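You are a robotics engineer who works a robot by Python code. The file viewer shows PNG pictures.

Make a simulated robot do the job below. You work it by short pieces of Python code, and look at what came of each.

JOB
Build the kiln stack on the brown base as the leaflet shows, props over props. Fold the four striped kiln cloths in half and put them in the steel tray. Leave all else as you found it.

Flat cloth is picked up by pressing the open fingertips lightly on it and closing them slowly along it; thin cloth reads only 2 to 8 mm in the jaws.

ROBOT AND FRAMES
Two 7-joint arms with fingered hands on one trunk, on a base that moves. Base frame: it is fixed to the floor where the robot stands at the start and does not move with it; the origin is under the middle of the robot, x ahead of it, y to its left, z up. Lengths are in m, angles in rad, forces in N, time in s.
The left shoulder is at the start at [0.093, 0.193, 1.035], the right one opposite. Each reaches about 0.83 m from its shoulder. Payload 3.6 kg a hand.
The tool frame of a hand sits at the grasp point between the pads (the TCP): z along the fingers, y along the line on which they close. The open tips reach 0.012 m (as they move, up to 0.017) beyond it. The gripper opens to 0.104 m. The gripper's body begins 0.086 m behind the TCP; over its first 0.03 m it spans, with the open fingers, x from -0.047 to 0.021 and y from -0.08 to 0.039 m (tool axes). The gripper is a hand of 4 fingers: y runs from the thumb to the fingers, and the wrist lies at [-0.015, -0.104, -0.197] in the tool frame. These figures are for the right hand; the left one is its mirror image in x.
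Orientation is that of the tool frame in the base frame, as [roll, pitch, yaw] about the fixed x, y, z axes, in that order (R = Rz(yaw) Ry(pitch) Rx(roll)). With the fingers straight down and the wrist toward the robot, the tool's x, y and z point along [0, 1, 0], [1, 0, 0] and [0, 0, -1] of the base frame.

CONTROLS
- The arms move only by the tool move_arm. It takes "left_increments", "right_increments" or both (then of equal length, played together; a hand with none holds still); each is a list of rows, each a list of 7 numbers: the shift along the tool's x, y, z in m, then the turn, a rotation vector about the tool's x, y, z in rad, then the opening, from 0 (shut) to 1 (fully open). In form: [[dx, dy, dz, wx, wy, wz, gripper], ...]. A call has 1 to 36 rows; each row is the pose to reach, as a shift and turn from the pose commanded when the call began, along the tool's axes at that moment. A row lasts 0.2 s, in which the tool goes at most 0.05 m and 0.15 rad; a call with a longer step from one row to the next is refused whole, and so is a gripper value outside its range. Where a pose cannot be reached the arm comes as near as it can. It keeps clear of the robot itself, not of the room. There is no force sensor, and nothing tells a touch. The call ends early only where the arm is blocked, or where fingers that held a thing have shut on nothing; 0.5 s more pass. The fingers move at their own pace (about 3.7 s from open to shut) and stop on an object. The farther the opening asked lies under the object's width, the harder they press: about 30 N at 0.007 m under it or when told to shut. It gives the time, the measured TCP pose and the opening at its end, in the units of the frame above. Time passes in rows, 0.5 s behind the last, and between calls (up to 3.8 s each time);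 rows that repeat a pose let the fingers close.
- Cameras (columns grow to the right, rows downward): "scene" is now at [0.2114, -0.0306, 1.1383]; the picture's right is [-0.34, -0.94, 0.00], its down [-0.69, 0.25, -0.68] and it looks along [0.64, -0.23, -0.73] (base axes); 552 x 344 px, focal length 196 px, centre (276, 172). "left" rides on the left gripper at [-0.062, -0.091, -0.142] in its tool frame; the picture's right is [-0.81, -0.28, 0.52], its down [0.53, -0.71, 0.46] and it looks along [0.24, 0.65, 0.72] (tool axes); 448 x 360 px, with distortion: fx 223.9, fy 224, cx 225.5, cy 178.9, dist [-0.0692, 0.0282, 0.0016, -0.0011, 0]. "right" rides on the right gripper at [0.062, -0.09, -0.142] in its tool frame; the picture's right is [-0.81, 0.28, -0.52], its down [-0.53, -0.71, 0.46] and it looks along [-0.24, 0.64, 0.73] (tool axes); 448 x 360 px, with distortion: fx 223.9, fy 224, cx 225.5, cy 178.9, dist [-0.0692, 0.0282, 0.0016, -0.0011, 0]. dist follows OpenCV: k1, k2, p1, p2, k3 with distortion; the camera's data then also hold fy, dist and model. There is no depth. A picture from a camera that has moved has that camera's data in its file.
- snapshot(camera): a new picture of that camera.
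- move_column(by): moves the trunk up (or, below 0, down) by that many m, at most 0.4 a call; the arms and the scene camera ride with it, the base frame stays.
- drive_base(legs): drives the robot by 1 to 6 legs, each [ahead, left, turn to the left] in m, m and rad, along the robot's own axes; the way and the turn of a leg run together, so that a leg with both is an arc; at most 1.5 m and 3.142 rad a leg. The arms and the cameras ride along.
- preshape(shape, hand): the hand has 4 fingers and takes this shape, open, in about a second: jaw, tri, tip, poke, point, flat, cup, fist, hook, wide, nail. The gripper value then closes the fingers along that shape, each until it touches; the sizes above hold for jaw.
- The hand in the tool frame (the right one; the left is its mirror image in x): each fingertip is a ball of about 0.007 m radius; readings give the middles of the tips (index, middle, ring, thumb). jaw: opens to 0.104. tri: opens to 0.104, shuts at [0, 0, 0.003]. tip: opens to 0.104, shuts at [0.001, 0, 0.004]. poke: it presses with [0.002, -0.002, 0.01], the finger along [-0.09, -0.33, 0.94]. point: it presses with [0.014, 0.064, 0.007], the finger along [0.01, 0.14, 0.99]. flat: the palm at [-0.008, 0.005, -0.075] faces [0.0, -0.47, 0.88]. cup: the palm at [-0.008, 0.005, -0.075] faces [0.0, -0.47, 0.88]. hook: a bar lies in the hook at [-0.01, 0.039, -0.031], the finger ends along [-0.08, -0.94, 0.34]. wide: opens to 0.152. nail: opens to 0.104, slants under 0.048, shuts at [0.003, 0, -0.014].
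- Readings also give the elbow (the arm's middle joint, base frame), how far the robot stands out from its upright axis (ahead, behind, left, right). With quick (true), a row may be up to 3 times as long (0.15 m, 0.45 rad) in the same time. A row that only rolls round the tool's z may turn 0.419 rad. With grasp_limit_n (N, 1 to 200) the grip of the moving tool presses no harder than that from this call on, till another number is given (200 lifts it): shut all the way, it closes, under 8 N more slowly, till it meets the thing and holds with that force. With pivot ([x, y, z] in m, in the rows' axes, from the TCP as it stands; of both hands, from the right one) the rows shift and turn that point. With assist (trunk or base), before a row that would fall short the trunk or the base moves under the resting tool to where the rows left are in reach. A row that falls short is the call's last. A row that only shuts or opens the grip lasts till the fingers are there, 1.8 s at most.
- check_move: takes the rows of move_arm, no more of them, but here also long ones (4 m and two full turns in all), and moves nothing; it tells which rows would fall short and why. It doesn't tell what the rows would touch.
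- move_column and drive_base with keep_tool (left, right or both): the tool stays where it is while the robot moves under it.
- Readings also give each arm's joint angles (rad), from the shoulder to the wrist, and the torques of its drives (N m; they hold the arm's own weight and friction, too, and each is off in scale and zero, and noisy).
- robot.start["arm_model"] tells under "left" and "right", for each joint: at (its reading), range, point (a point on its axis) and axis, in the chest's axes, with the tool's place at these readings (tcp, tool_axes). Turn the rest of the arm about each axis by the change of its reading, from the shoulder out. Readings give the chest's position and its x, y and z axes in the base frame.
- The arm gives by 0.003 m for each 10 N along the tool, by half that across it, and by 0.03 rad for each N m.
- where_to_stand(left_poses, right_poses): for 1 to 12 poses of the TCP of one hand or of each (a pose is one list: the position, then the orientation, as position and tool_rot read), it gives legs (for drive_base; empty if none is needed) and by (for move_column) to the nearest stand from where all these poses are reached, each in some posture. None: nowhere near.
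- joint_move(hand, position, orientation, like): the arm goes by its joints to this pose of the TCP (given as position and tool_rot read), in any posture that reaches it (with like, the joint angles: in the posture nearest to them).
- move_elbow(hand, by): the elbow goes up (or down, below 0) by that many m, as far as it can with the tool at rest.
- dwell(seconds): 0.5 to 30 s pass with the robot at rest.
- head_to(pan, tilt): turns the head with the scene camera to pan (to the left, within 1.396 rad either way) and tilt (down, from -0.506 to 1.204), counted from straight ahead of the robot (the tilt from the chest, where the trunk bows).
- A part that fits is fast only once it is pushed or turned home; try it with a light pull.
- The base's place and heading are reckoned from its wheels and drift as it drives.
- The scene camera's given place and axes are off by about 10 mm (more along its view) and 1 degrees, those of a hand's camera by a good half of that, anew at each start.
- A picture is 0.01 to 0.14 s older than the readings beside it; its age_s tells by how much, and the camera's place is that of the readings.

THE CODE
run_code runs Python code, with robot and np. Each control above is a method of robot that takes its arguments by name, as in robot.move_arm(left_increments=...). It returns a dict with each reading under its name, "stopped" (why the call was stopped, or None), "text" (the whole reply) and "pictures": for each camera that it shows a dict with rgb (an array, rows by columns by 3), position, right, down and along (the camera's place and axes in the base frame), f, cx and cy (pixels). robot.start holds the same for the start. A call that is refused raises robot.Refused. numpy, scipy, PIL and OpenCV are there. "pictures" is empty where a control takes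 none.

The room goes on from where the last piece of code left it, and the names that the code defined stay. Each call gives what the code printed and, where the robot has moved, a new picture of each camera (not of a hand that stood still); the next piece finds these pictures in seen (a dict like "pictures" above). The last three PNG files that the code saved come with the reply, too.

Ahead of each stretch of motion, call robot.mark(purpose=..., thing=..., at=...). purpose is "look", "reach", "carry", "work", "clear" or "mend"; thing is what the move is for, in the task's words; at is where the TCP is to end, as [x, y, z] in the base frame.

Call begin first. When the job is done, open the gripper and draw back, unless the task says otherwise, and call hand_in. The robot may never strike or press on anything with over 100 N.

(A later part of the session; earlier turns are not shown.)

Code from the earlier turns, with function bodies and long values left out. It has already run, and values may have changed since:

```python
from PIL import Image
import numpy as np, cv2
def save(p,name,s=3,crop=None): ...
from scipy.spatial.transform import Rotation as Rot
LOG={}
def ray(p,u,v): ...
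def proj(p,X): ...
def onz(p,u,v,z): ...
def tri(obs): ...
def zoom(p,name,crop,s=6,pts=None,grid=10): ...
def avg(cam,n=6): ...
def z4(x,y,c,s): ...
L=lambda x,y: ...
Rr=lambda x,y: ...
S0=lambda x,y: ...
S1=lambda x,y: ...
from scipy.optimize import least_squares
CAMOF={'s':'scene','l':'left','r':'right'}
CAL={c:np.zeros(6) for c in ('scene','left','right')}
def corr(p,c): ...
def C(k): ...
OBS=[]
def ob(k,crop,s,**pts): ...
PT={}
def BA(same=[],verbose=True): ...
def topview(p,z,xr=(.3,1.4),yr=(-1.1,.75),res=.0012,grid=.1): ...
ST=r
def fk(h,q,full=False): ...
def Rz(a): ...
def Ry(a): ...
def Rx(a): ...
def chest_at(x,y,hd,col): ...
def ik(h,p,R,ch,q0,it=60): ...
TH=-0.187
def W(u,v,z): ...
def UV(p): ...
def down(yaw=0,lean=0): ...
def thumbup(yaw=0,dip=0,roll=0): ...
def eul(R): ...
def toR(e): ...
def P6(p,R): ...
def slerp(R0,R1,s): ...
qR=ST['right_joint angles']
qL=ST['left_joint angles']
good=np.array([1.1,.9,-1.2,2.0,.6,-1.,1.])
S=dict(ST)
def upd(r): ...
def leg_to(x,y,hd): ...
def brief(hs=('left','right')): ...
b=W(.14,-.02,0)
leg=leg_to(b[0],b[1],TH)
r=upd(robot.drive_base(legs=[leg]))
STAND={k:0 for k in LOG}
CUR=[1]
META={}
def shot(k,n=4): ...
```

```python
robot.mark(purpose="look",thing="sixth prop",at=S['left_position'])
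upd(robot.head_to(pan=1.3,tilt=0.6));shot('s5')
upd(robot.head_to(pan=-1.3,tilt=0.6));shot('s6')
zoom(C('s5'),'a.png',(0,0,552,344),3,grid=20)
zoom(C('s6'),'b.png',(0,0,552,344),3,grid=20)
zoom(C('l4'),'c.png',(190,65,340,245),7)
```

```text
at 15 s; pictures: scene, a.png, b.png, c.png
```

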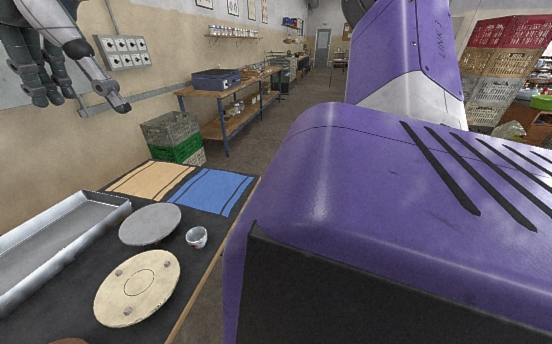

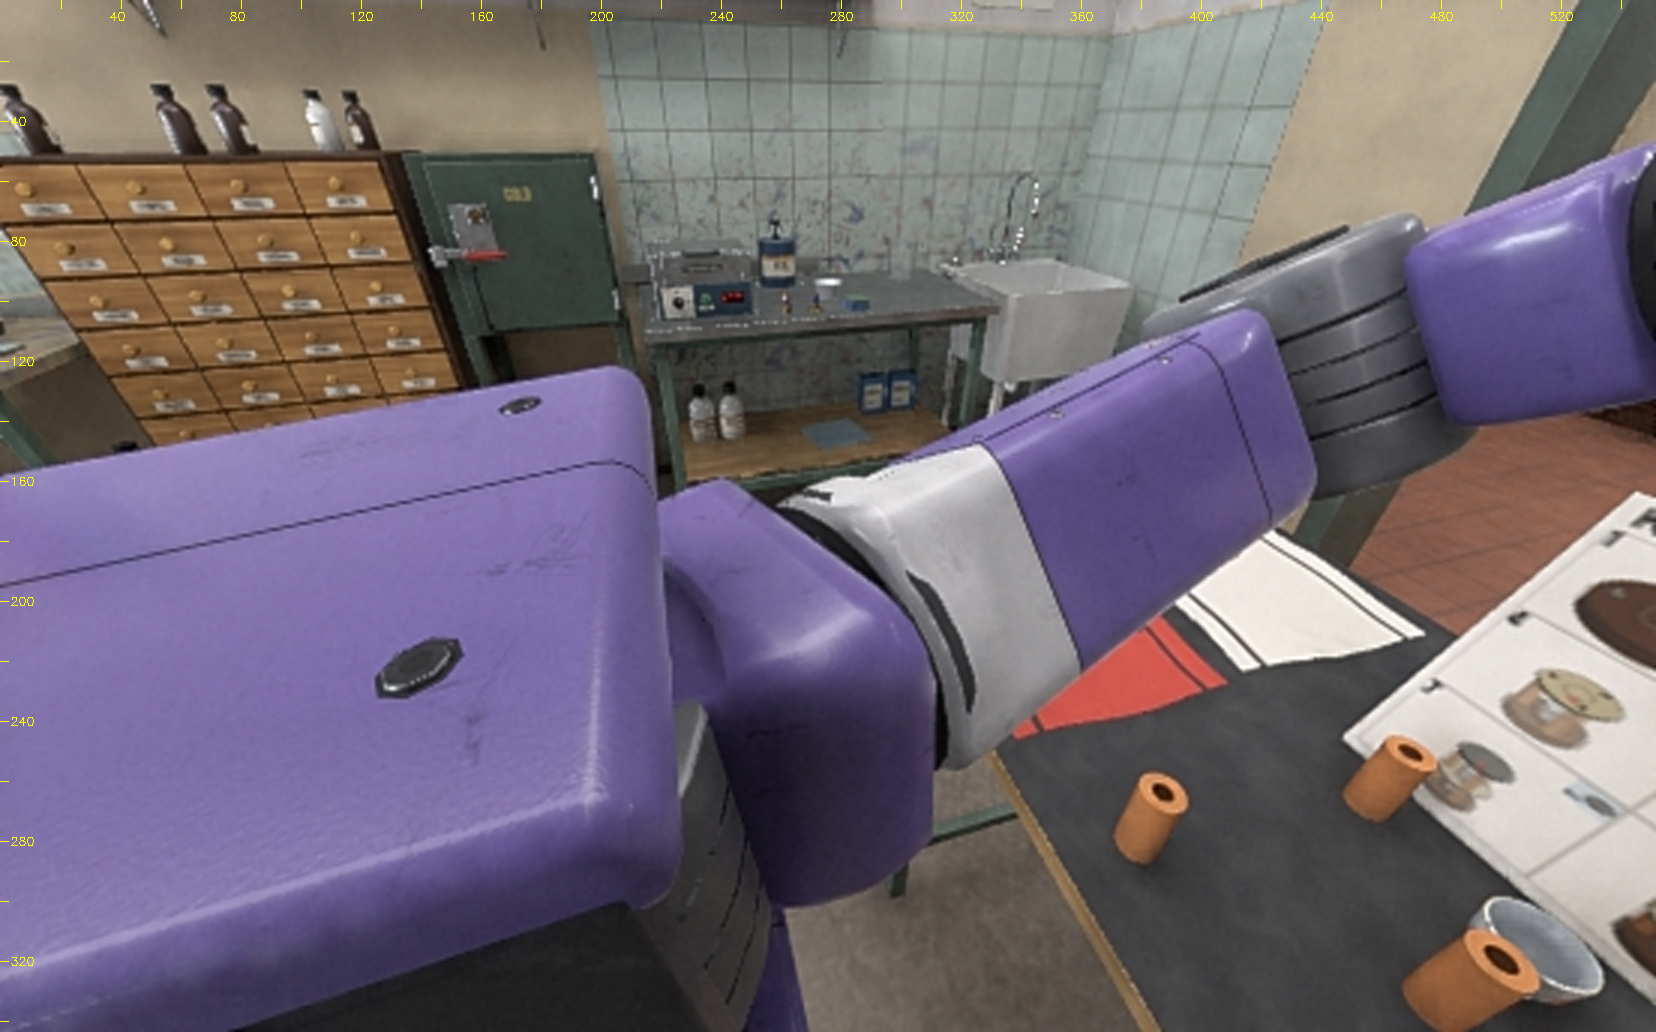

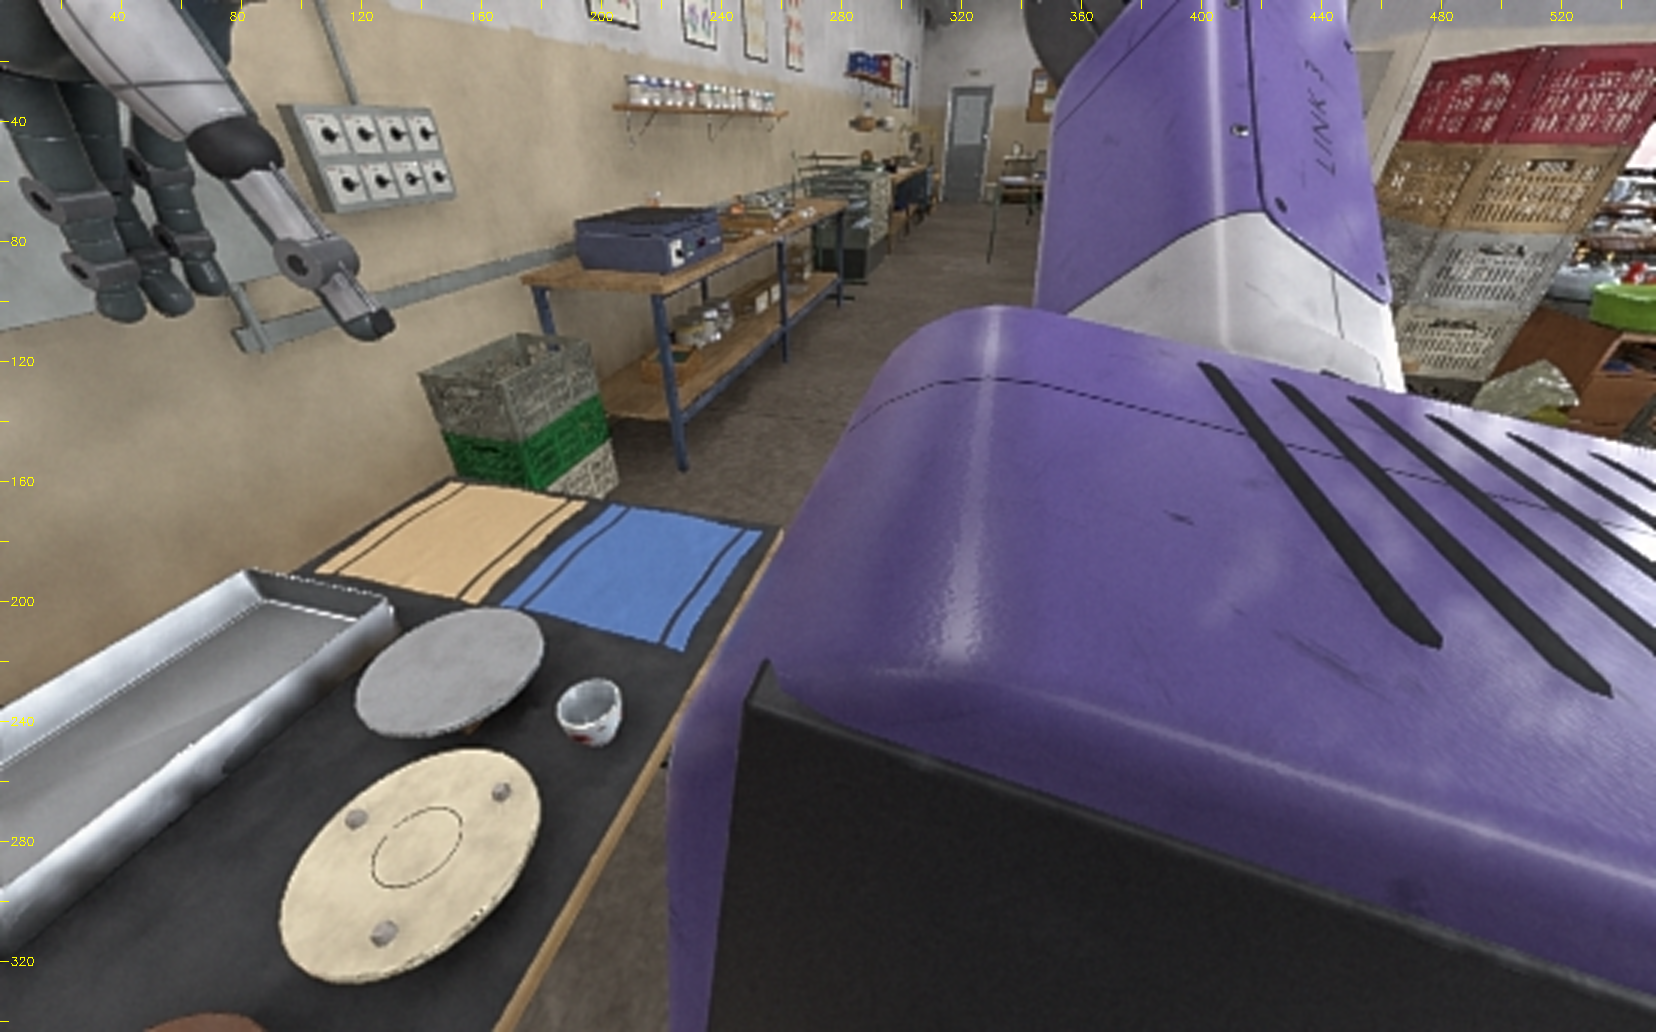

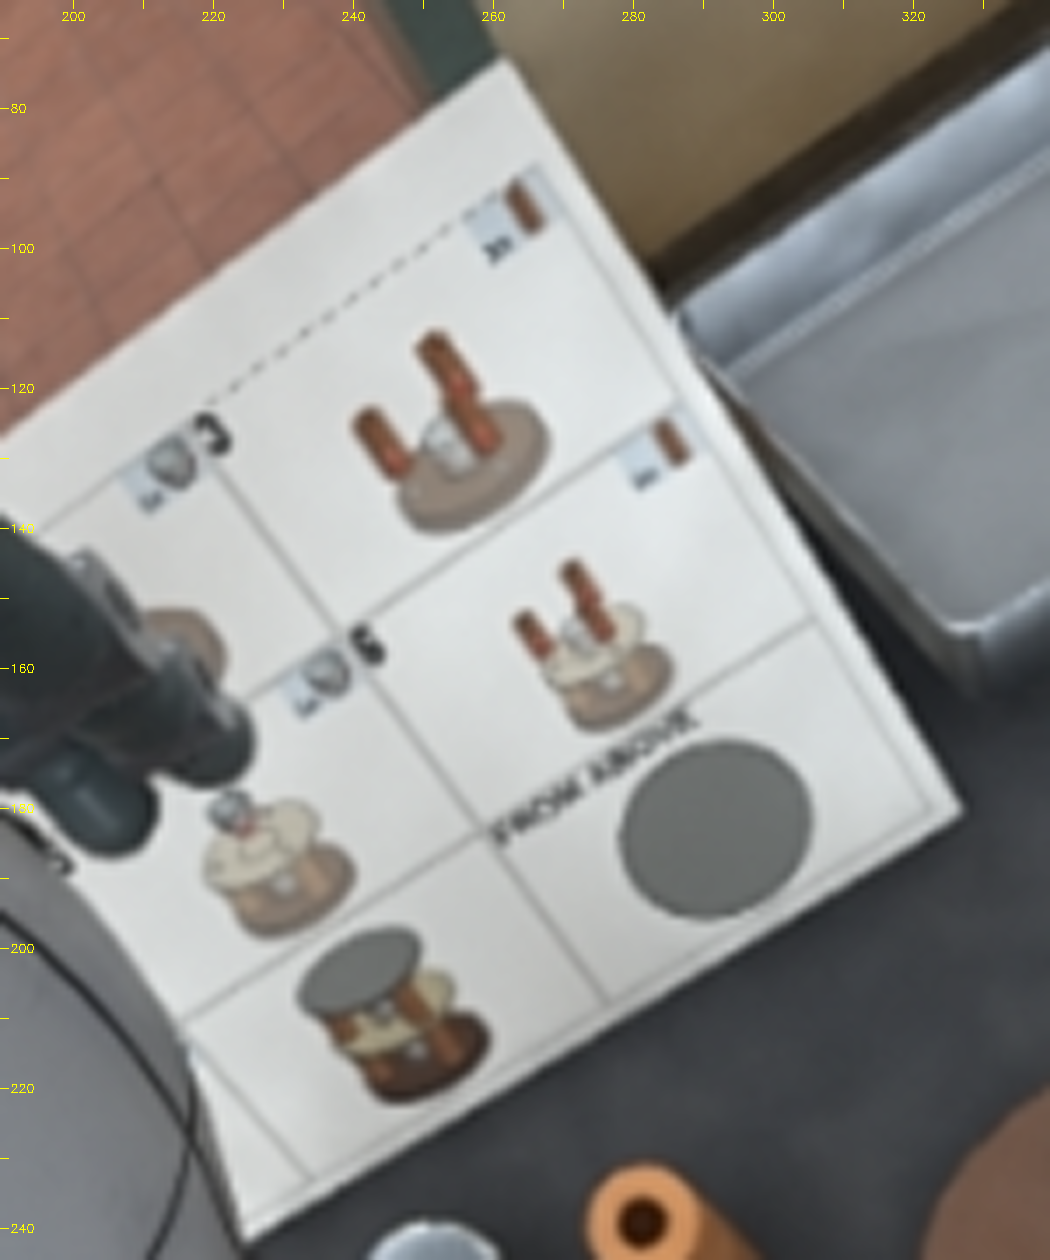

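```python
from scipy.ndimage import map_coordinates, gaussian_filter1d
def samp(p,X,ch):
    uv=proj(p,X.reshape(-1,3));im=p['rgb'].astype(float)@np.array(ch,float)
    ok=(uv[:,0]>1)&(uv[:,0]<im.shape[1]-2)&(uv[:,1]>1)&(uv[:,1]<im.shape[0]-2)
    v=map_coordinates(im,[uv[:,1],uv[:,0]],order=3,mode='nearest');v[~ok]=np.nan
    return v.reshape(X.shape[:-1])
GRAY=(.33,.34,.33);ORG=(1,0,-1)
def fitc(p,c,r,kind,w=.004,ch=GRAY,ang=None,it=4,fixr=False,thr=.35,ret=False):
    c=np.array(c,float);a=np.radians(np.arange(0,360,5.) if ang is None else np.array(ang,float));d=np.stack([np.cos(a),np.sin(a),0*a],1)
    for i in range(it):
        rs=r+np.linspace(-w,w,41);V=samp(p,c+d[:,None,:]*rs[None,:,None],ch)
        good=np.isfinite(V).all(1);V=gaussian_filter1d(np.nan_to_num(V),1.5,axis=1)
        G={'up':np.gradient(V,axis=1),'down':-np.gradient(V,axis=1),'dark':np.median(V,1)[:,None]-V,'bright':V-np.median(V,1)[:,None]}[kind]
        j=G[:,2:-2].argmax(1)+2;s=G[np.arange(len(a)),j];good&=(j>2)&(j<38)
        if good.sum()<6: return None
        good&=s>thr*np.percentile(s[good],70)
        pts=(c+d*rs[j][:,None])[good]
        f=lambda x:np.linalg.norm(pts[:,:2]-x[:2],axis=1)-(r if fixr else x[2])
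        o=least_squares(f,[c[0],c[1],r],loss='cauchy',f_scale=.0004)
        c[:2]=o.x[:2]
        if not fixr: r=o.x[2]
    res=(c,r,float(np.median(np.abs(o.fun))),int((np.abs(o.fun)<.001).sum()))
    return res+(pts,) if ret else res
def tv(k,c,half=.06,res=.00025):
    return topview(C(k),c[2],(c[0]-half,c[0]+half),(c[1]-half,c[1]+half),res,grid=0)[:int(2*half/res)-1,:int(2*half/res)-1]
for k in ('l0','r0','s0','s1','s2','l3','r3','s3','l4','r4','s4'):
    out=[]
    for n,r,kind,ch in [('ring',.03,'dark',GRAY),('ring2',.03,'dark',GRAY),('pA',.007,'up',(1,0,0)),('pB',.007,'up',(1,0,0)),('pC',.007,'up',(1,0,0))]:
        f=fitc(C(k),PT[n],r,kind,ch=ch)
        if f and f[3]>35: out.append('%s %s r%.1f n%d'%(n,((f[0]-PT[n])*1000)[:2].round(1),f[1]*1000,f[3]))
    print(k,' | '.join(out))
c2=W(.5565,-.4313,.893);c1=W(.7553,.1232,.893)
Image.fromarray(np.vstack([np.hstack([tv(k,c2) for k in('r0','s4','r4')]),np.hstack([tv(k,c1) for k in('l3','l4','r4')])])).save('a.png')
```

```text
l0 ring [1.2 0.4] r29.8 n72 | pA [-0.1 -0.2] r8.1 n72 | pB [-0.4  0. ] r7.8 n72 | pC [-0.5 -0.1] r7.9 n72
r0 ring [ 1.1 -0.7] r29.7 n69 | ring2 [ 0.7 -1.3] r29.9 n57 | pA [0.1 0.1] r7.9 n72 | pB [-0.  -0.3] r7.6 n72 | pC [ 0.1 -0.8] r7.5 n72
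s0 ring [0.3 0.4] r29.9 n60 | ring2 [ 0.5 -0.9] r29.9 n44 | pA [-1.   0.4] r7.8 n71 | pB [-1.3 -0.4] r7.3 n66 | pC [-0.6  0.1] r7.7 n71
s1 ring [ 0.9 -0.1] r29.8 n51 | ring2 [ 0.7 -1.6] r30.1 n38 | pA [ 0.1 -0.3] r7.7 n72 | pB [0.3 0.3] r7.2 n70 | pC [ 0.7 -0.2] r7.7 n59
s2 ring [0.6 0.2] r29.7 n48 | ring2 [ 0.8 -0.3] r30.0 n57 | pA [-0.5  0.1] r7.9 n72 | pB [-0.6  0.2] r7.6 n63 | pC [ 0.3 -0.2] r7.9 n55
l3 ring [1.5 0.2] r29.7 n68 | pA [-0.3  0.1] r7.8 n72 | pB [-0.2  0.2] r7.6 n72 | pC [-0.5  0.4] r7.7 n72
r3 ring [ 0.7 -0.6] r29.7 n64 | ring2 [ 0.3 -1.1] r29.8 n57 | pA [-0.4  0.1] r7.7 n72 | pB [-0.4 -0.2] r7.5 n72 | pC [-0.3 -0.5] r7.3 n72
s3 ring [1.  0.4] r29.8 n42 | ring2 [ 1.2 -0.3] r30.1 n48 | pA [-0.5  0.6] r7.4 n72 | pB [-1.3  0.5] r7.5 n65 | pC [-0.7  0.4] r6.6 n70
l4 ring [ 1.5 -0. ] r29.8 n72 | pA [-0.8  0.4] r8.1 n56 | pC [-0.3  0.4] r7.7 n72
r4 ring [ 0.8 -0.2] r29.8 n67 | ring2 [ 0.3 -0.5] r29.9 n72 | pC [-0.5  0.3] r7.6 n72
s4 ring [0.5 0.5] r29.8 n56 | ring2 [ 0.6 -0.5] r29.9 n62 | pA [-1.3  0.5] r7.7 n72 | pB [-1.1  0.9] r7.8 n72 | pC [-0.5  0.6] r7.4 n69
at 15 s; pictures: a.png
```

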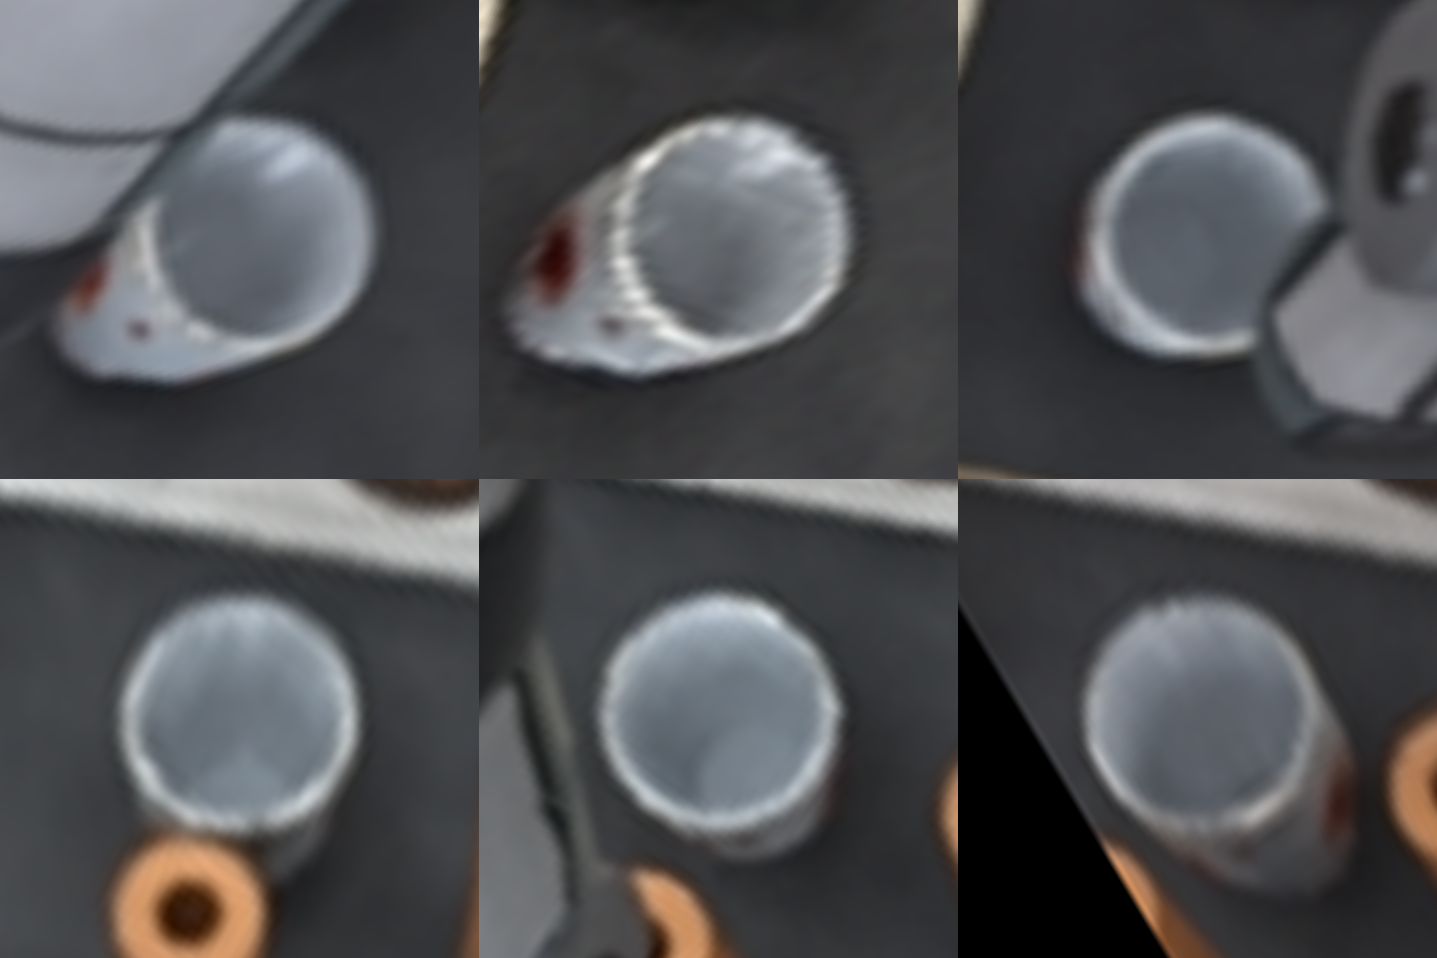

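```python
SOFF={0:np.zeros(3),1:np.zeros(3)}
def corr2(p,c,so):
    q=corr(p,c);R=Rz(so[2]);piv=np.array([.6,-.1,0])
    q['position']=R@(q['position']-piv)+piv+[so[0],so[1],0]
    for k in('right','down','along'): q[k]=R@q[k]
    return q
def C(k): return corr2(LOG[k],CAL[CAMOF[k[0]]],SOFF[STAND[k]])
def setob(k,n,uv):
    global OBS
    OBS=[o for o in OBS if not(o[0]==k and o[1]==n)]+[(k,n,float(uv[0]),float(uv[1]))]
def auto(k,n,r,kind,ch=GRAY,minn=45,w=.004,ang=None,rtol=.0015):
    f=fitc(C(k),PT[n],r,kind,w=w,ch=ch,ang=ang)
    if f and f[3]>=minn and abs(f[1]-r)<rtol and np.linalg.norm(f[0]-PT[n])<.008:
        setob(k,n,proj(C(k),f[0])[0]);return f
SAME=[['pA','pB','pC','pD','pE'],['g1','g2','g3'],['h1','h2','h3']]
EXTRA=[]
def BA(show=None):
    names=sorted({o[1] for o in OBS});cams=list(CAL);sts=[s for s in SOFF if s!=CUR[0]]
    x0=np.concatenate([CAL[c] for c in cams]+[SOFF[s] for s in sts]+[PT[n] for n in names]);n0=18+3*len(sts)
    keys=sorted({o[0] for o in OBS});idx={k:[i for i,o in enumerate(OBS) if o[0]==k] for k in keys}
    uv={k:np.array([OBS[i][2:4] for i in idx[k]]) for k in keys};ni={k:[names.index(OBS[i][1]) for i in idx[k]] for k in keys}
    sg={k:np.array([.8 if OBS[i][1][0] in 'lghf' else .3 for i in idx[k]])[:,None] for k in keys}
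    X0=np.array([PT[n] for n in names])
    def f(x):
        cal={c:x[6*i:6*i+6] for i,c in enumerate(cams)};so={s:x[18+3*i:21+3*i] for i,s in enumerate(sts)};so[CUR[0]]=np.zeros(3)
        X=x[n0:].reshape(-1,3);d=dict(zip(names,X));out=[]
        for k in keys: out.append(((proj(corr2(LOG[k],cal[CAMOF[k[0]]],so[STAND[k]]),X[ni[k]])-uv[k])/sg[k]).ravel())
        for c in cams: out.append(cal[c]/((1 if c=='scene' else .6)*np.array([.012]*3+[.006,.006,.01])))
        for s in sts: out.append(so[s]/.01)
        for g in SAME:
            z=np.array([d[n][2] for n in g if n in d]);out.append((z-z.mean())/.0003)
        out.append(((X-X0)/.05).ravel())
        for e in EXTRA: out.append(e(cal,d))
        return np.concatenate(out)
    s=least_squares(f,x0,loss='soft_l1',x_scale=.01,max_nfev=25)
    for i,c in enumerate(cams): CAL[c]=s.x[6*i:6*i+6]
    for i,t in enumerate(sts): SOFF[t]=s.x[18+3*i:21+3*i]
    for n,X in zip(names,s.x[n0:].reshape(-1,3)): PT[n]=X
    print('rms',np.sqrt(np.mean(s.fun**2)).round(2),CAL,SOFF)
    for n in (show or names): print(n,UV(PT[n]))
PT['c1']=W(.7553,.1232,.893);PT['c2']=W(.559,-.4345,.893)
for k in ('l0','r0','s0','s1','s2','l3','r3','s3','l4','r4','s4','s5','s6'):
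    got=[]
    for n in('ring','ring2'):
        if auto(k,n,.03,'dark',minn=40): got.append(n)
    for n in('pA','pB','pC','pD','pE'):
        if auto(k,n,.0077,'up',(1,0,0),minn=55): got.append(n)
    for n in('c1','c2'):
        f=auto(k,n,.0285,'bright',minn=36,w=.005)
        if f: got.append(n+' %.1f'%(f[1]*1000))
    print(k,got)
BA()
```

```text
l0 ['ring', 'pA', 'pB', 'pC', 'pD']
r0 ['ring', 'ring2', 'pA', 'pB', 'pC', 'pD']
s0 ['ring', 'ring2', 'pA', 'pB', 'pC', 'pE']
s1 ['ring', 'pA', 'pB', 'pC', 'pE']
s2 ['ring', 'ring2', 'pA', 'pB', 'pC', 'pD']
l3 ['ring', 'pA', 'pB', 'pC', 'pD', 'pE']
r3 ['ring', 'ring2', 'pA', 'pB', 'pC', 'pD', 'pE']
s3 ['ring', 'ring2', 'pA', 'pB', 'pC', 'pD', 'pE']
l4 ['ring', 'pA', 'pC']
r4 ['ring', 'ring2', 'pC']
s4 ['ring', 'ring2', 'pA', 'pB', 'pC', 'pD', 'pE', 'c2 27.0']
s5 ['pB', 'pD', 'pE', 'c1 27.5']
s6 ['ring2']
rms 0.29 {'scene': array([ 0.0148,  0.007 ,  0.0033, -0.0011, -0.0051,  0.015 ]), 'left': array([ 0.0089,  0.0023,  0.002 , -0.0046, -0.0011,  0.0054]), 'right': array([0.0042, 0.0011, 0.0011, 0.0007, 0.0005, 0.0012])} {0: array([-0.0006,  0.0003,  0.0009]), 1: array([0., 0., 0.])}
c1 [0.7567 0.1238 0.8946]
c2 [ 0.56   -0.4346  0.8936]
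fa [ 0.8575 -0.041   0.8948]
g1 [ 0.6134 -0.0298  0.8825]
g2 [ 0.7072 -0.0837  0.8826]
g3 [ 0.6135 -0.1372  0.8826]
h1 [ 0.5776 -0.2241  0.9031]
h2 [ 0.6679 -0.2828  0.9031]
h3 [ 0.5721 -0.3316  0.9031]
lbl [0.8338 0.3029 0.8516]
lbr [ 0.8383 -0.1177  0.8496]
ltl [0.9897 0.3057 1.1129]
ltr [ 0.9868 -0.1169  1.1135]
pA [0.536  0.0438 0.9229]
pB [0.6892 0.1227 0.9229]
pC [0.7366 0.0402 0.9229]
pD [0.7927 0.2468 0.9229]
pE [0.5658 0.2752 0.9228]
ring [ 0.6458 -0.0838  0.873 ]
ring2 [ 0.6063 -0.2804  0.8973]
at 15 s; pictures: none, as the robot has not moved
```

```python
for k in('l0','l3','l4','r3'):
    print(k,[ (n,round(fitc(C(k),PT[n],.016,'down',w=.003,ch=(1,0,0))[1]*1000,1)) for n in('pA','pC')])
GR={'left':1.,'right':1.}
def pose(h): return np.array(S[h+'_position'],float),toR(S[h+'_tool_rot'])
def path(h,wps,v=.04,w=.11,rad=.03,start=None,ease=True,n=None):
    """wps: list of (p,R,g[,speed]); returns list of (p,R,g), corners rounded, eased at both ends"""
    p0,R0=start or pose(h);nodes=[(p0,R0,GR[h],v)]
    for x in wps:
        p,R,g=x[:3];nodes.append((nodes[-1][0] if p is None else np.array(p,float),nodes[-1][1] if R is None else R,nodes[-1][2] if g is None else g,x[3] if len(x)>3 else v))
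    dur=[max(np.linalg.norm(b[0]-a[0])/b[3],Rot.from_matrix(a[1].T@b[1]).magnitude()/w,abs(b[2]-a[2])/.07*(np.linalg.norm(b[0]-a[0])<1e-4),.3) for a,b in zip(nodes,nodes[1:])]
    T=np.r_[0,np.cumsum(dur)];sm=1.8 if ease else 0.
    def at(t):
        t=min(max(t,0),T[-1]);i=min(np.searchsorted(T,t,'right')-1,len(dur)-1);s=(t-T[i])/dur[i];a,b=nodes[i],nodes[i+1]
        return a[0]+(b[0]-a[0])*s,slerp(a[1],b[1],s),a[2]+(b[2]-a[2])*s
    N=n or int(np.ceil(T[-1]+sm));out=[]
    for j in range(1,N+1):
        t=j/N*(T[-1]+sm);xs=[at(t-o) for o in np.linspace(0,sm,7)]
        out.append((np.mean([x[0] for x in xs],0),Rot.from_matrix([x[1] for x in xs]).mean().as_matrix(),float(np.mean([x[2] for x in xs]))))
    return out
def rows(h,tr,start=None):
    p0,R0=start or pose(h);out=[];prev=None
    for p,R,g in tr:
        rv=Rot.from_matrix(R0.T@R).as_rotvec()
        out.append([float(x) for x in np.r_[R0.T@(p-p0),rv,np.clip(g,0,1)]])
    return out
def plan(left=None,right=None,**k):
    d={h:w for h,w in(('left',left),('right',right)) if w}
    tr={h:path(h,w,**k) for h,w in d.items()};N=max(len(t) for t in tr.values())
    return {h:t+[t[-1]]*(N-len(t)) for h,t in tr.items()}
def run(tr,check=False,quiet=False,**kw):
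    N=len(next(iter(tr.values())));nch=int(np.ceil(N/36));m=int(np.ceil(N/nch));st={h:pose(h) for h in tr}
    for i in range(0,N,m):
        a={h+'_increments':rows(h,t[i:i+m],st[h]) for h,t in tr.items()}
        if check:
            a={h+'_increments':rows(h,t[::-1][::nch][::-1]) for h,t in tr.items()}
            print(robot.check_move(**a)['text']);return
        r=upd(robot.move_arm(**a,**kw))
        for h,t in tr.items(): GR[h]=t[i:i+m][-1][2];st[h]=t[i:i+m][-1][:2]
        if r['stopped']: print('STOPPED',r['text']);break
    if not quiet:
        brief(list(tr))
        for h,t in tr.items(): print('  err mm',(UV(pose(h)[0]-t[-1][0])*1000).round(1),'rot',Rot.from_matrix(pose(h)[1]@t[-1][1].T).as_rotvec().round(3))
    return r
def go(left=None,right=None,check=False,limit=None,**k):
    kw={'grasp_limit_n':limit} if limit else {}
    return run(plan(left,right,**k),check,**kw)
def grip(h,g,n=2,limit=None):
    hs=[h] if isinstance(h,str) else h
    kw={'grasp_limit_n':limit} if limit else {}
    r=upd(robot.move_arm(**{x+'_increments':[[0,0,0,0,0,0,float(g)]]*n for x in hs},**kw))
    for x in hs: GR[x]=g;print(x,'w',S[x+'_width'],'tips',S[x+'_fingertips'],r['stopped'])
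def mark(pu,th,at): robot.mark(purpose=pu,thing=th,at=[float(x) for x in at])
def chest(): return np.array(S['chest position']),np.array(S['chest axes']).T
hov=PT['c2']+[0,0,.095]
q,e,el=ik('right',hov,down(),chest(),good);print(q,e)
mark('reach','cup',PT['c2']-[0,0,.012])
upd(robot.head_to(pan=-0.25,tilt=0.8))
upd(robot.preshape(shape='tri',hand='right'))
upd(robot.joint_move(hand='right',position=[float(x) for x in hov],orientation=[float(x) for x in eul(down())],like=[float(x) for x in q]))
brief();print(S['right_fingertips'])
shot('r7');shot('s7')
zoom(C('r7'),'a.png',(0,0,448,360),3,grid=20,pts=list(PT.values()))
```

```text
l0 [('pA', np.float64(17.1)), ('pC', np.float64(17.2))]
l3 [('pA', np.float64(17.1)), ('pC', np.float64(17.3))]
l4 [('pA', np.float64(17.1)), ('pC', np.float64(17.4))]
r3 [('pA', np.float64(17.3)), ('pC', np.float64(17.5))]
[ 1.1609  1.7072 -1.025   2.0561  1.2127 -0.7348  0.5559] 5.087643159760683e-06
t 20.2 stopped None base [0.1308, -0.0451, -0.189] chest [0.1648, -0.0506, 1.2436]
left UV [0.6402 0.015  1.2408] rot [-3.14, 0.002, 1.377] w 0.1036 q [2.037, 0.391, -1.009, 1.775, 1.105, -1.958, 1.145] elbow [0.49 0.27 1.28]
right UV [ 0.5605 -0.4345  0.9886] rot [3.138, -0.004, 1.381] w 0.1021 q [1.136, 1.707, -1.011, 2.054, 1.21, -0.724, 0.564] elbow [ 0.19 -0.52  1.26]
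[[0.0087, 0.0575, 0.0028], [-0.0087, 0.0597, 0.0042], [-0.0251, -0.0069, -0.0545], [0.0004, -0.06, 0.002]]
at 20 s; pictures: scene, right, a.png
```

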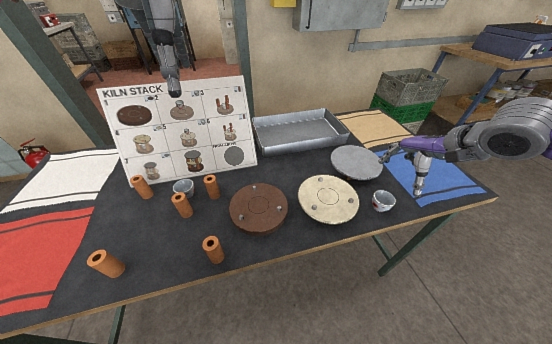

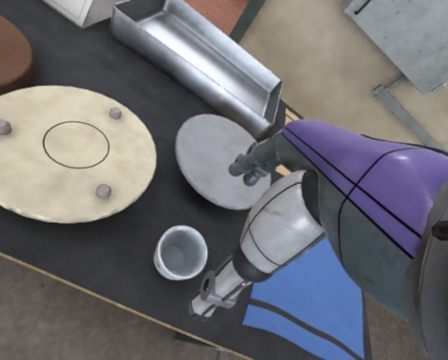

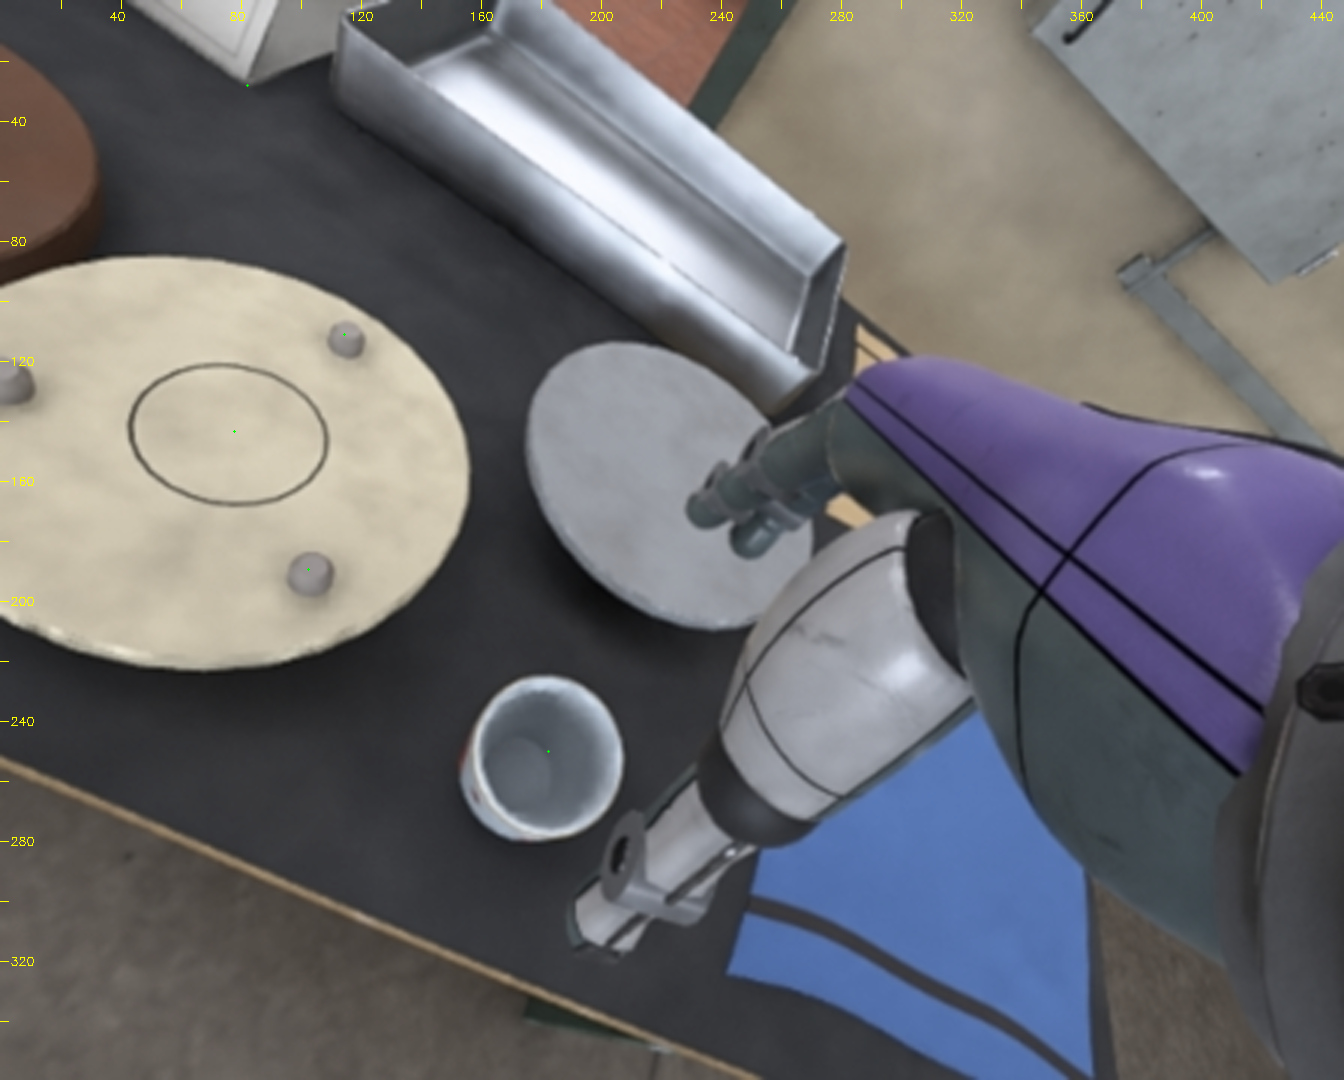

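```python
print(auto('r7','ring2',.03,'dark'),auto('r7','c2',.0275,'bright',minn=30,w=.004,rtol=.002))
for n in('ring','ring2'): auto('s7',n,.03,'dark',minn=40)
for n in('pA','pB','pC','pD','pE'): auto('s7',n,.0077,'up',(1,0,0),minn=55)
ob('r7',(0,0),3,h2=(346,333),h3=(311,568),lbr=(248,84))
BA(['c2','ring','ring2','pA','lbr'])
for k in('r7','r4','r3','s4','s7','s6'):
    a=fitc(C(k),PT['ring2'],.087,'down',w=.006);b=fitc(C(k),W(.7124,-.4377,PT['ring2'][2]),.087,'down',w=.006)
    print(k,[(UV(f[0]),round(f[1],4),f[3]) for f in(a,b) if f])
print([ (UV(f[0]),f[1:]) for f in [fitc(C('r7'),PT['c2'],.03,'down',w=.003)]])
```

```text
(array([ 0.5435, -0.3887,  0.8973]), np.float64(0.02991179205084561), 1.1344533548247188e-05, 72) (array([ 0.4689, -0.5324,  0.8936]), np.float64(0.02723049512469001), 0.00019285716312633996, 69)
rms 0.29 {'scene': array([ 0.0147,  0.0073,  0.0035, -0.0011, -0.0051,  0.015 ]), 'left': array([ 0.009 ,  0.0025,  0.0022, -0.0046, -0.0011,  0.0053]), 'right': array([0.0038, 0.0015, 0.0011, 0.0005, 0.0003, 0.0011])} {0: array([-0.0005,  0.0003,  0.0013]), 1: array([0., 0., 0.])}
c2 [ 0.5605 -0.4364  0.8916]
ring [ 0.6457 -0.0839  0.873 ]
ring2 [ 0.6065 -0.2806  0.8971]
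pA [0.536  0.0437 0.9229]
lbr [ 0.8382 -0.1177  0.8499]
r7 [(array([ 0.6046, -0.2814,  0.8971]), np.float64(0.0854), 52), (array([ 0.72  , -0.4445,  0.8971]), np.float64(0.0875), 33)]
r4 [(array([ 0.6056, -0.2803,  0.8971]), np.float64(0.0853), 72), (array([ 0.7215, -0.4416,  0.8971]), np.float64(0.0857), 50)]
r3 [(array([ 0.6051, -0.2803,  0.8971]), np.float64(0.0858), 65), (array([ 0.7187, -0.4474,  0.8971]), np.float64(0.0917), 18)]
s4 [(array([ 0.6048, -0.2794,  0.8971]), np.float64(0.0858), 45), (array([ 0.7205, -0.4394,  0.8971]), np.float64(0.0868), 27)]
s7 [(array([ 0.605 , -0.2795,  0.8971]), np.float64(0.0858), 50), (array([ 0.722 , -0.4411,  0.8971]), np.float64(0.0856), 38)]
s6 [(array([ 0.6037, -0.2793,  0.8971]), np.float64(0.0862), 37), (array([ 0.7207, -0.4407,  0.8971]), np.float64(0.0857), 29)]
[(array([ 0.561 , -0.4365,  0.8916]), (np.float64(0.02925078414933561), 0.00014861896338294947, 67))]
at 20 s; pictures: none, as the robot has not moved
```

```python
PT['grey']=W(.7215,-.441,.8971)
c=W(.5607,-.4364,.882)
mark('reach','cup',c)
go(right=[(c+[0,0,.04],down(),.76,.035),(c,down(),.74,.02)])
grip('right',.3,n=2,limit=9)
shot('r8');zoom(C('r8'),'a.png',(100,130,340,340),5)
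```

```text
t 21.9 stopped None base [0.1308, -0.0451, -0.189] chest [0.1648, -0.0506, 1.2436]
right UV [ 0.5601 -0.437   0.8815] rot [3.142, 0.005, 1.389] w 0.0788 q [0.991, 1.564, -1.147, 1.922, 0.878, -0.525, 0.752] elbow [ 0.21 -0.52  1.22]
  err mm [-0.6 -0.6 -0.5] rot [-0.005  0.001  0.005]
right w 0.0466 tips [[0.0093, 0.0288, 0.0043], [-0.0088, 0.0261, 0.0039], [-0.0248, -0.0068, -0.0615], [0.0007, -0.0353, 0.0031]] None
at 24 s; pictures: scene, right, a.png
```

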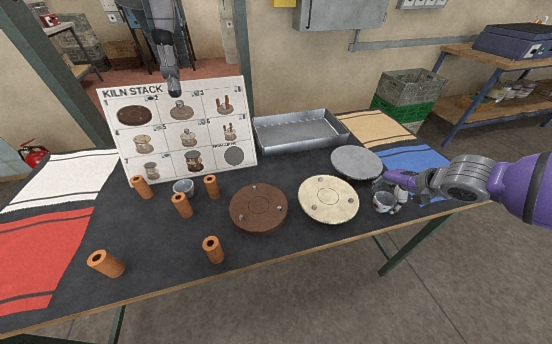

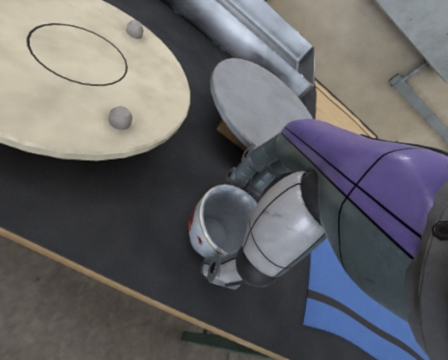

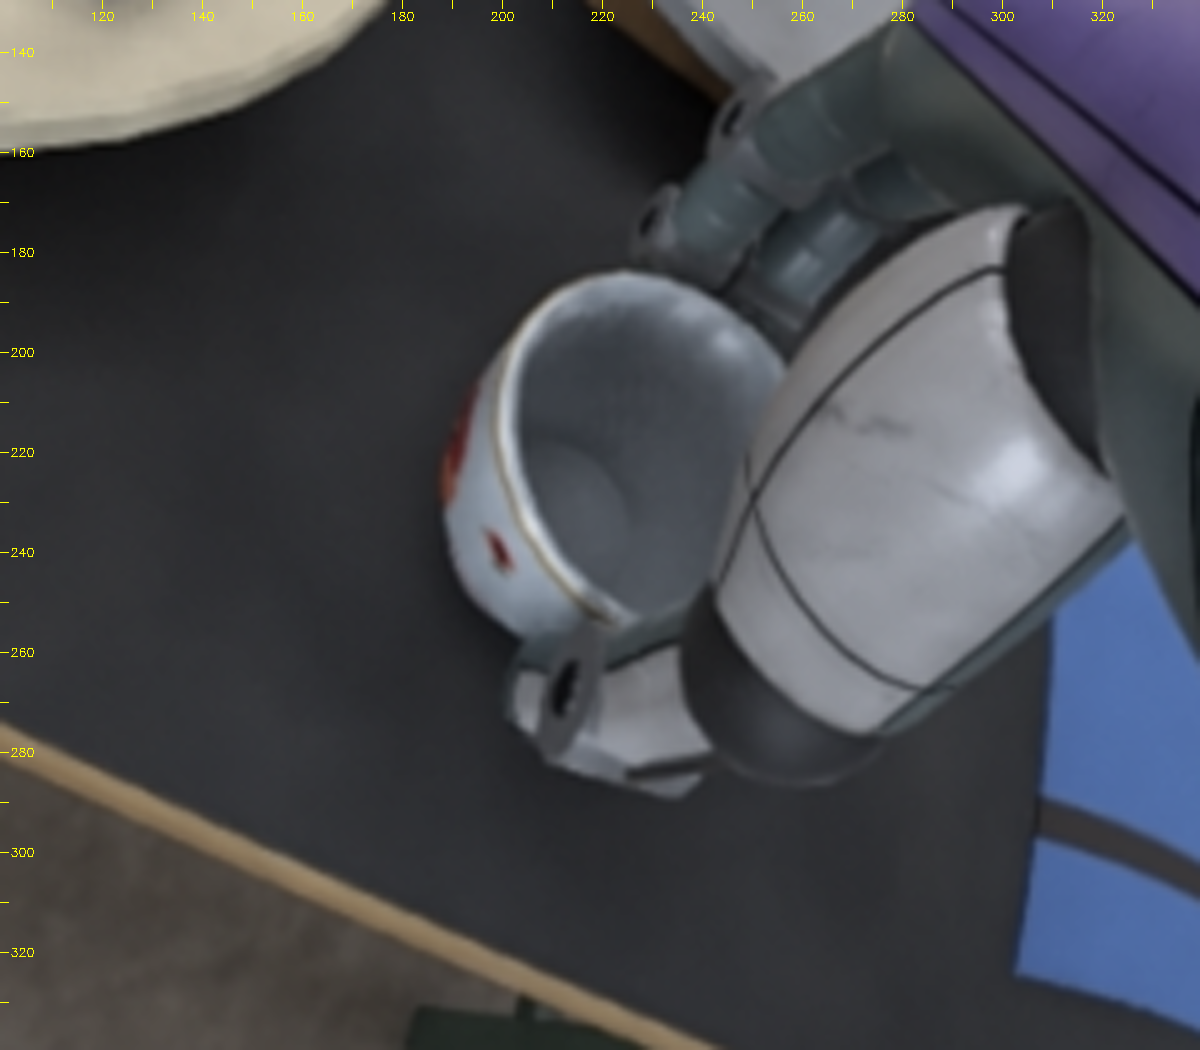

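```python
f=fitc(C('r8'),PT['c2'],.0272,'bright',w=.004,ang=np.arange(20,170,4));print(UV(f[0]),f[1:])
upd(robot.preshape(shape='tri',hand='left'))
p0,R0=pose('right');dz=.025
tgt=np.r_[PT['ring'][:2],p0[2]+dz]
mark('carry','cup',tgt)
go(right=[(p0+[0,0,.075],down(),None,.03),(np.r_[tgt[:2],p0[2]+.085],down(),None,.04),(tgt+[0,0,.02],down(),None,.02)],
   left=[(W(.66,.19,1.06),down(),.62,.025)])
shot('r9');shot('l9');shot('s9')
zoom(C('r9'),'a.png',(0,0,448,360),3,grid=20,pts=list(PT.values()))
zoom(C('l9'),'b.png',(0,0,448,360),3,grid=20,pts=list(PT.values()))
```

```text
[ 0.5583 -0.4365  0.8916] (np.float64(0.027391518049514233), 1.9796770621582915e-05, 38)
t 28.1 stopped None base [0.1308, -0.0451, -0.189] chest [0.1653, -0.0507, 1.2422]
left UV [0.6599 0.1902 1.0602] rot [-3.14, 0.0, 1.386] w 0.0655 q [1.73, 1.028, -1.229, 2.032, 1.005, -1.395, 0.984] elbow [0.38 0.43 1.2 ]
right UV [ 0.6464 -0.0845  0.9267] rot [-3.136, -0.003, 1.38] w 0.0462 q [1.307, 0.564, -1.162, 1.944, 0.487, -1.529, 1.162] elbow [ 0.42 -0.36  1.08]
  err mm [-0.1  0.2  0.2] rot [0.    0.002 0.002]
  err mm [ 0.7 -0.6 -0.1] rot [ 0.004  0.005 -0.004]
at 28 s; pictures: scene, right, left, a.png, b.png
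```

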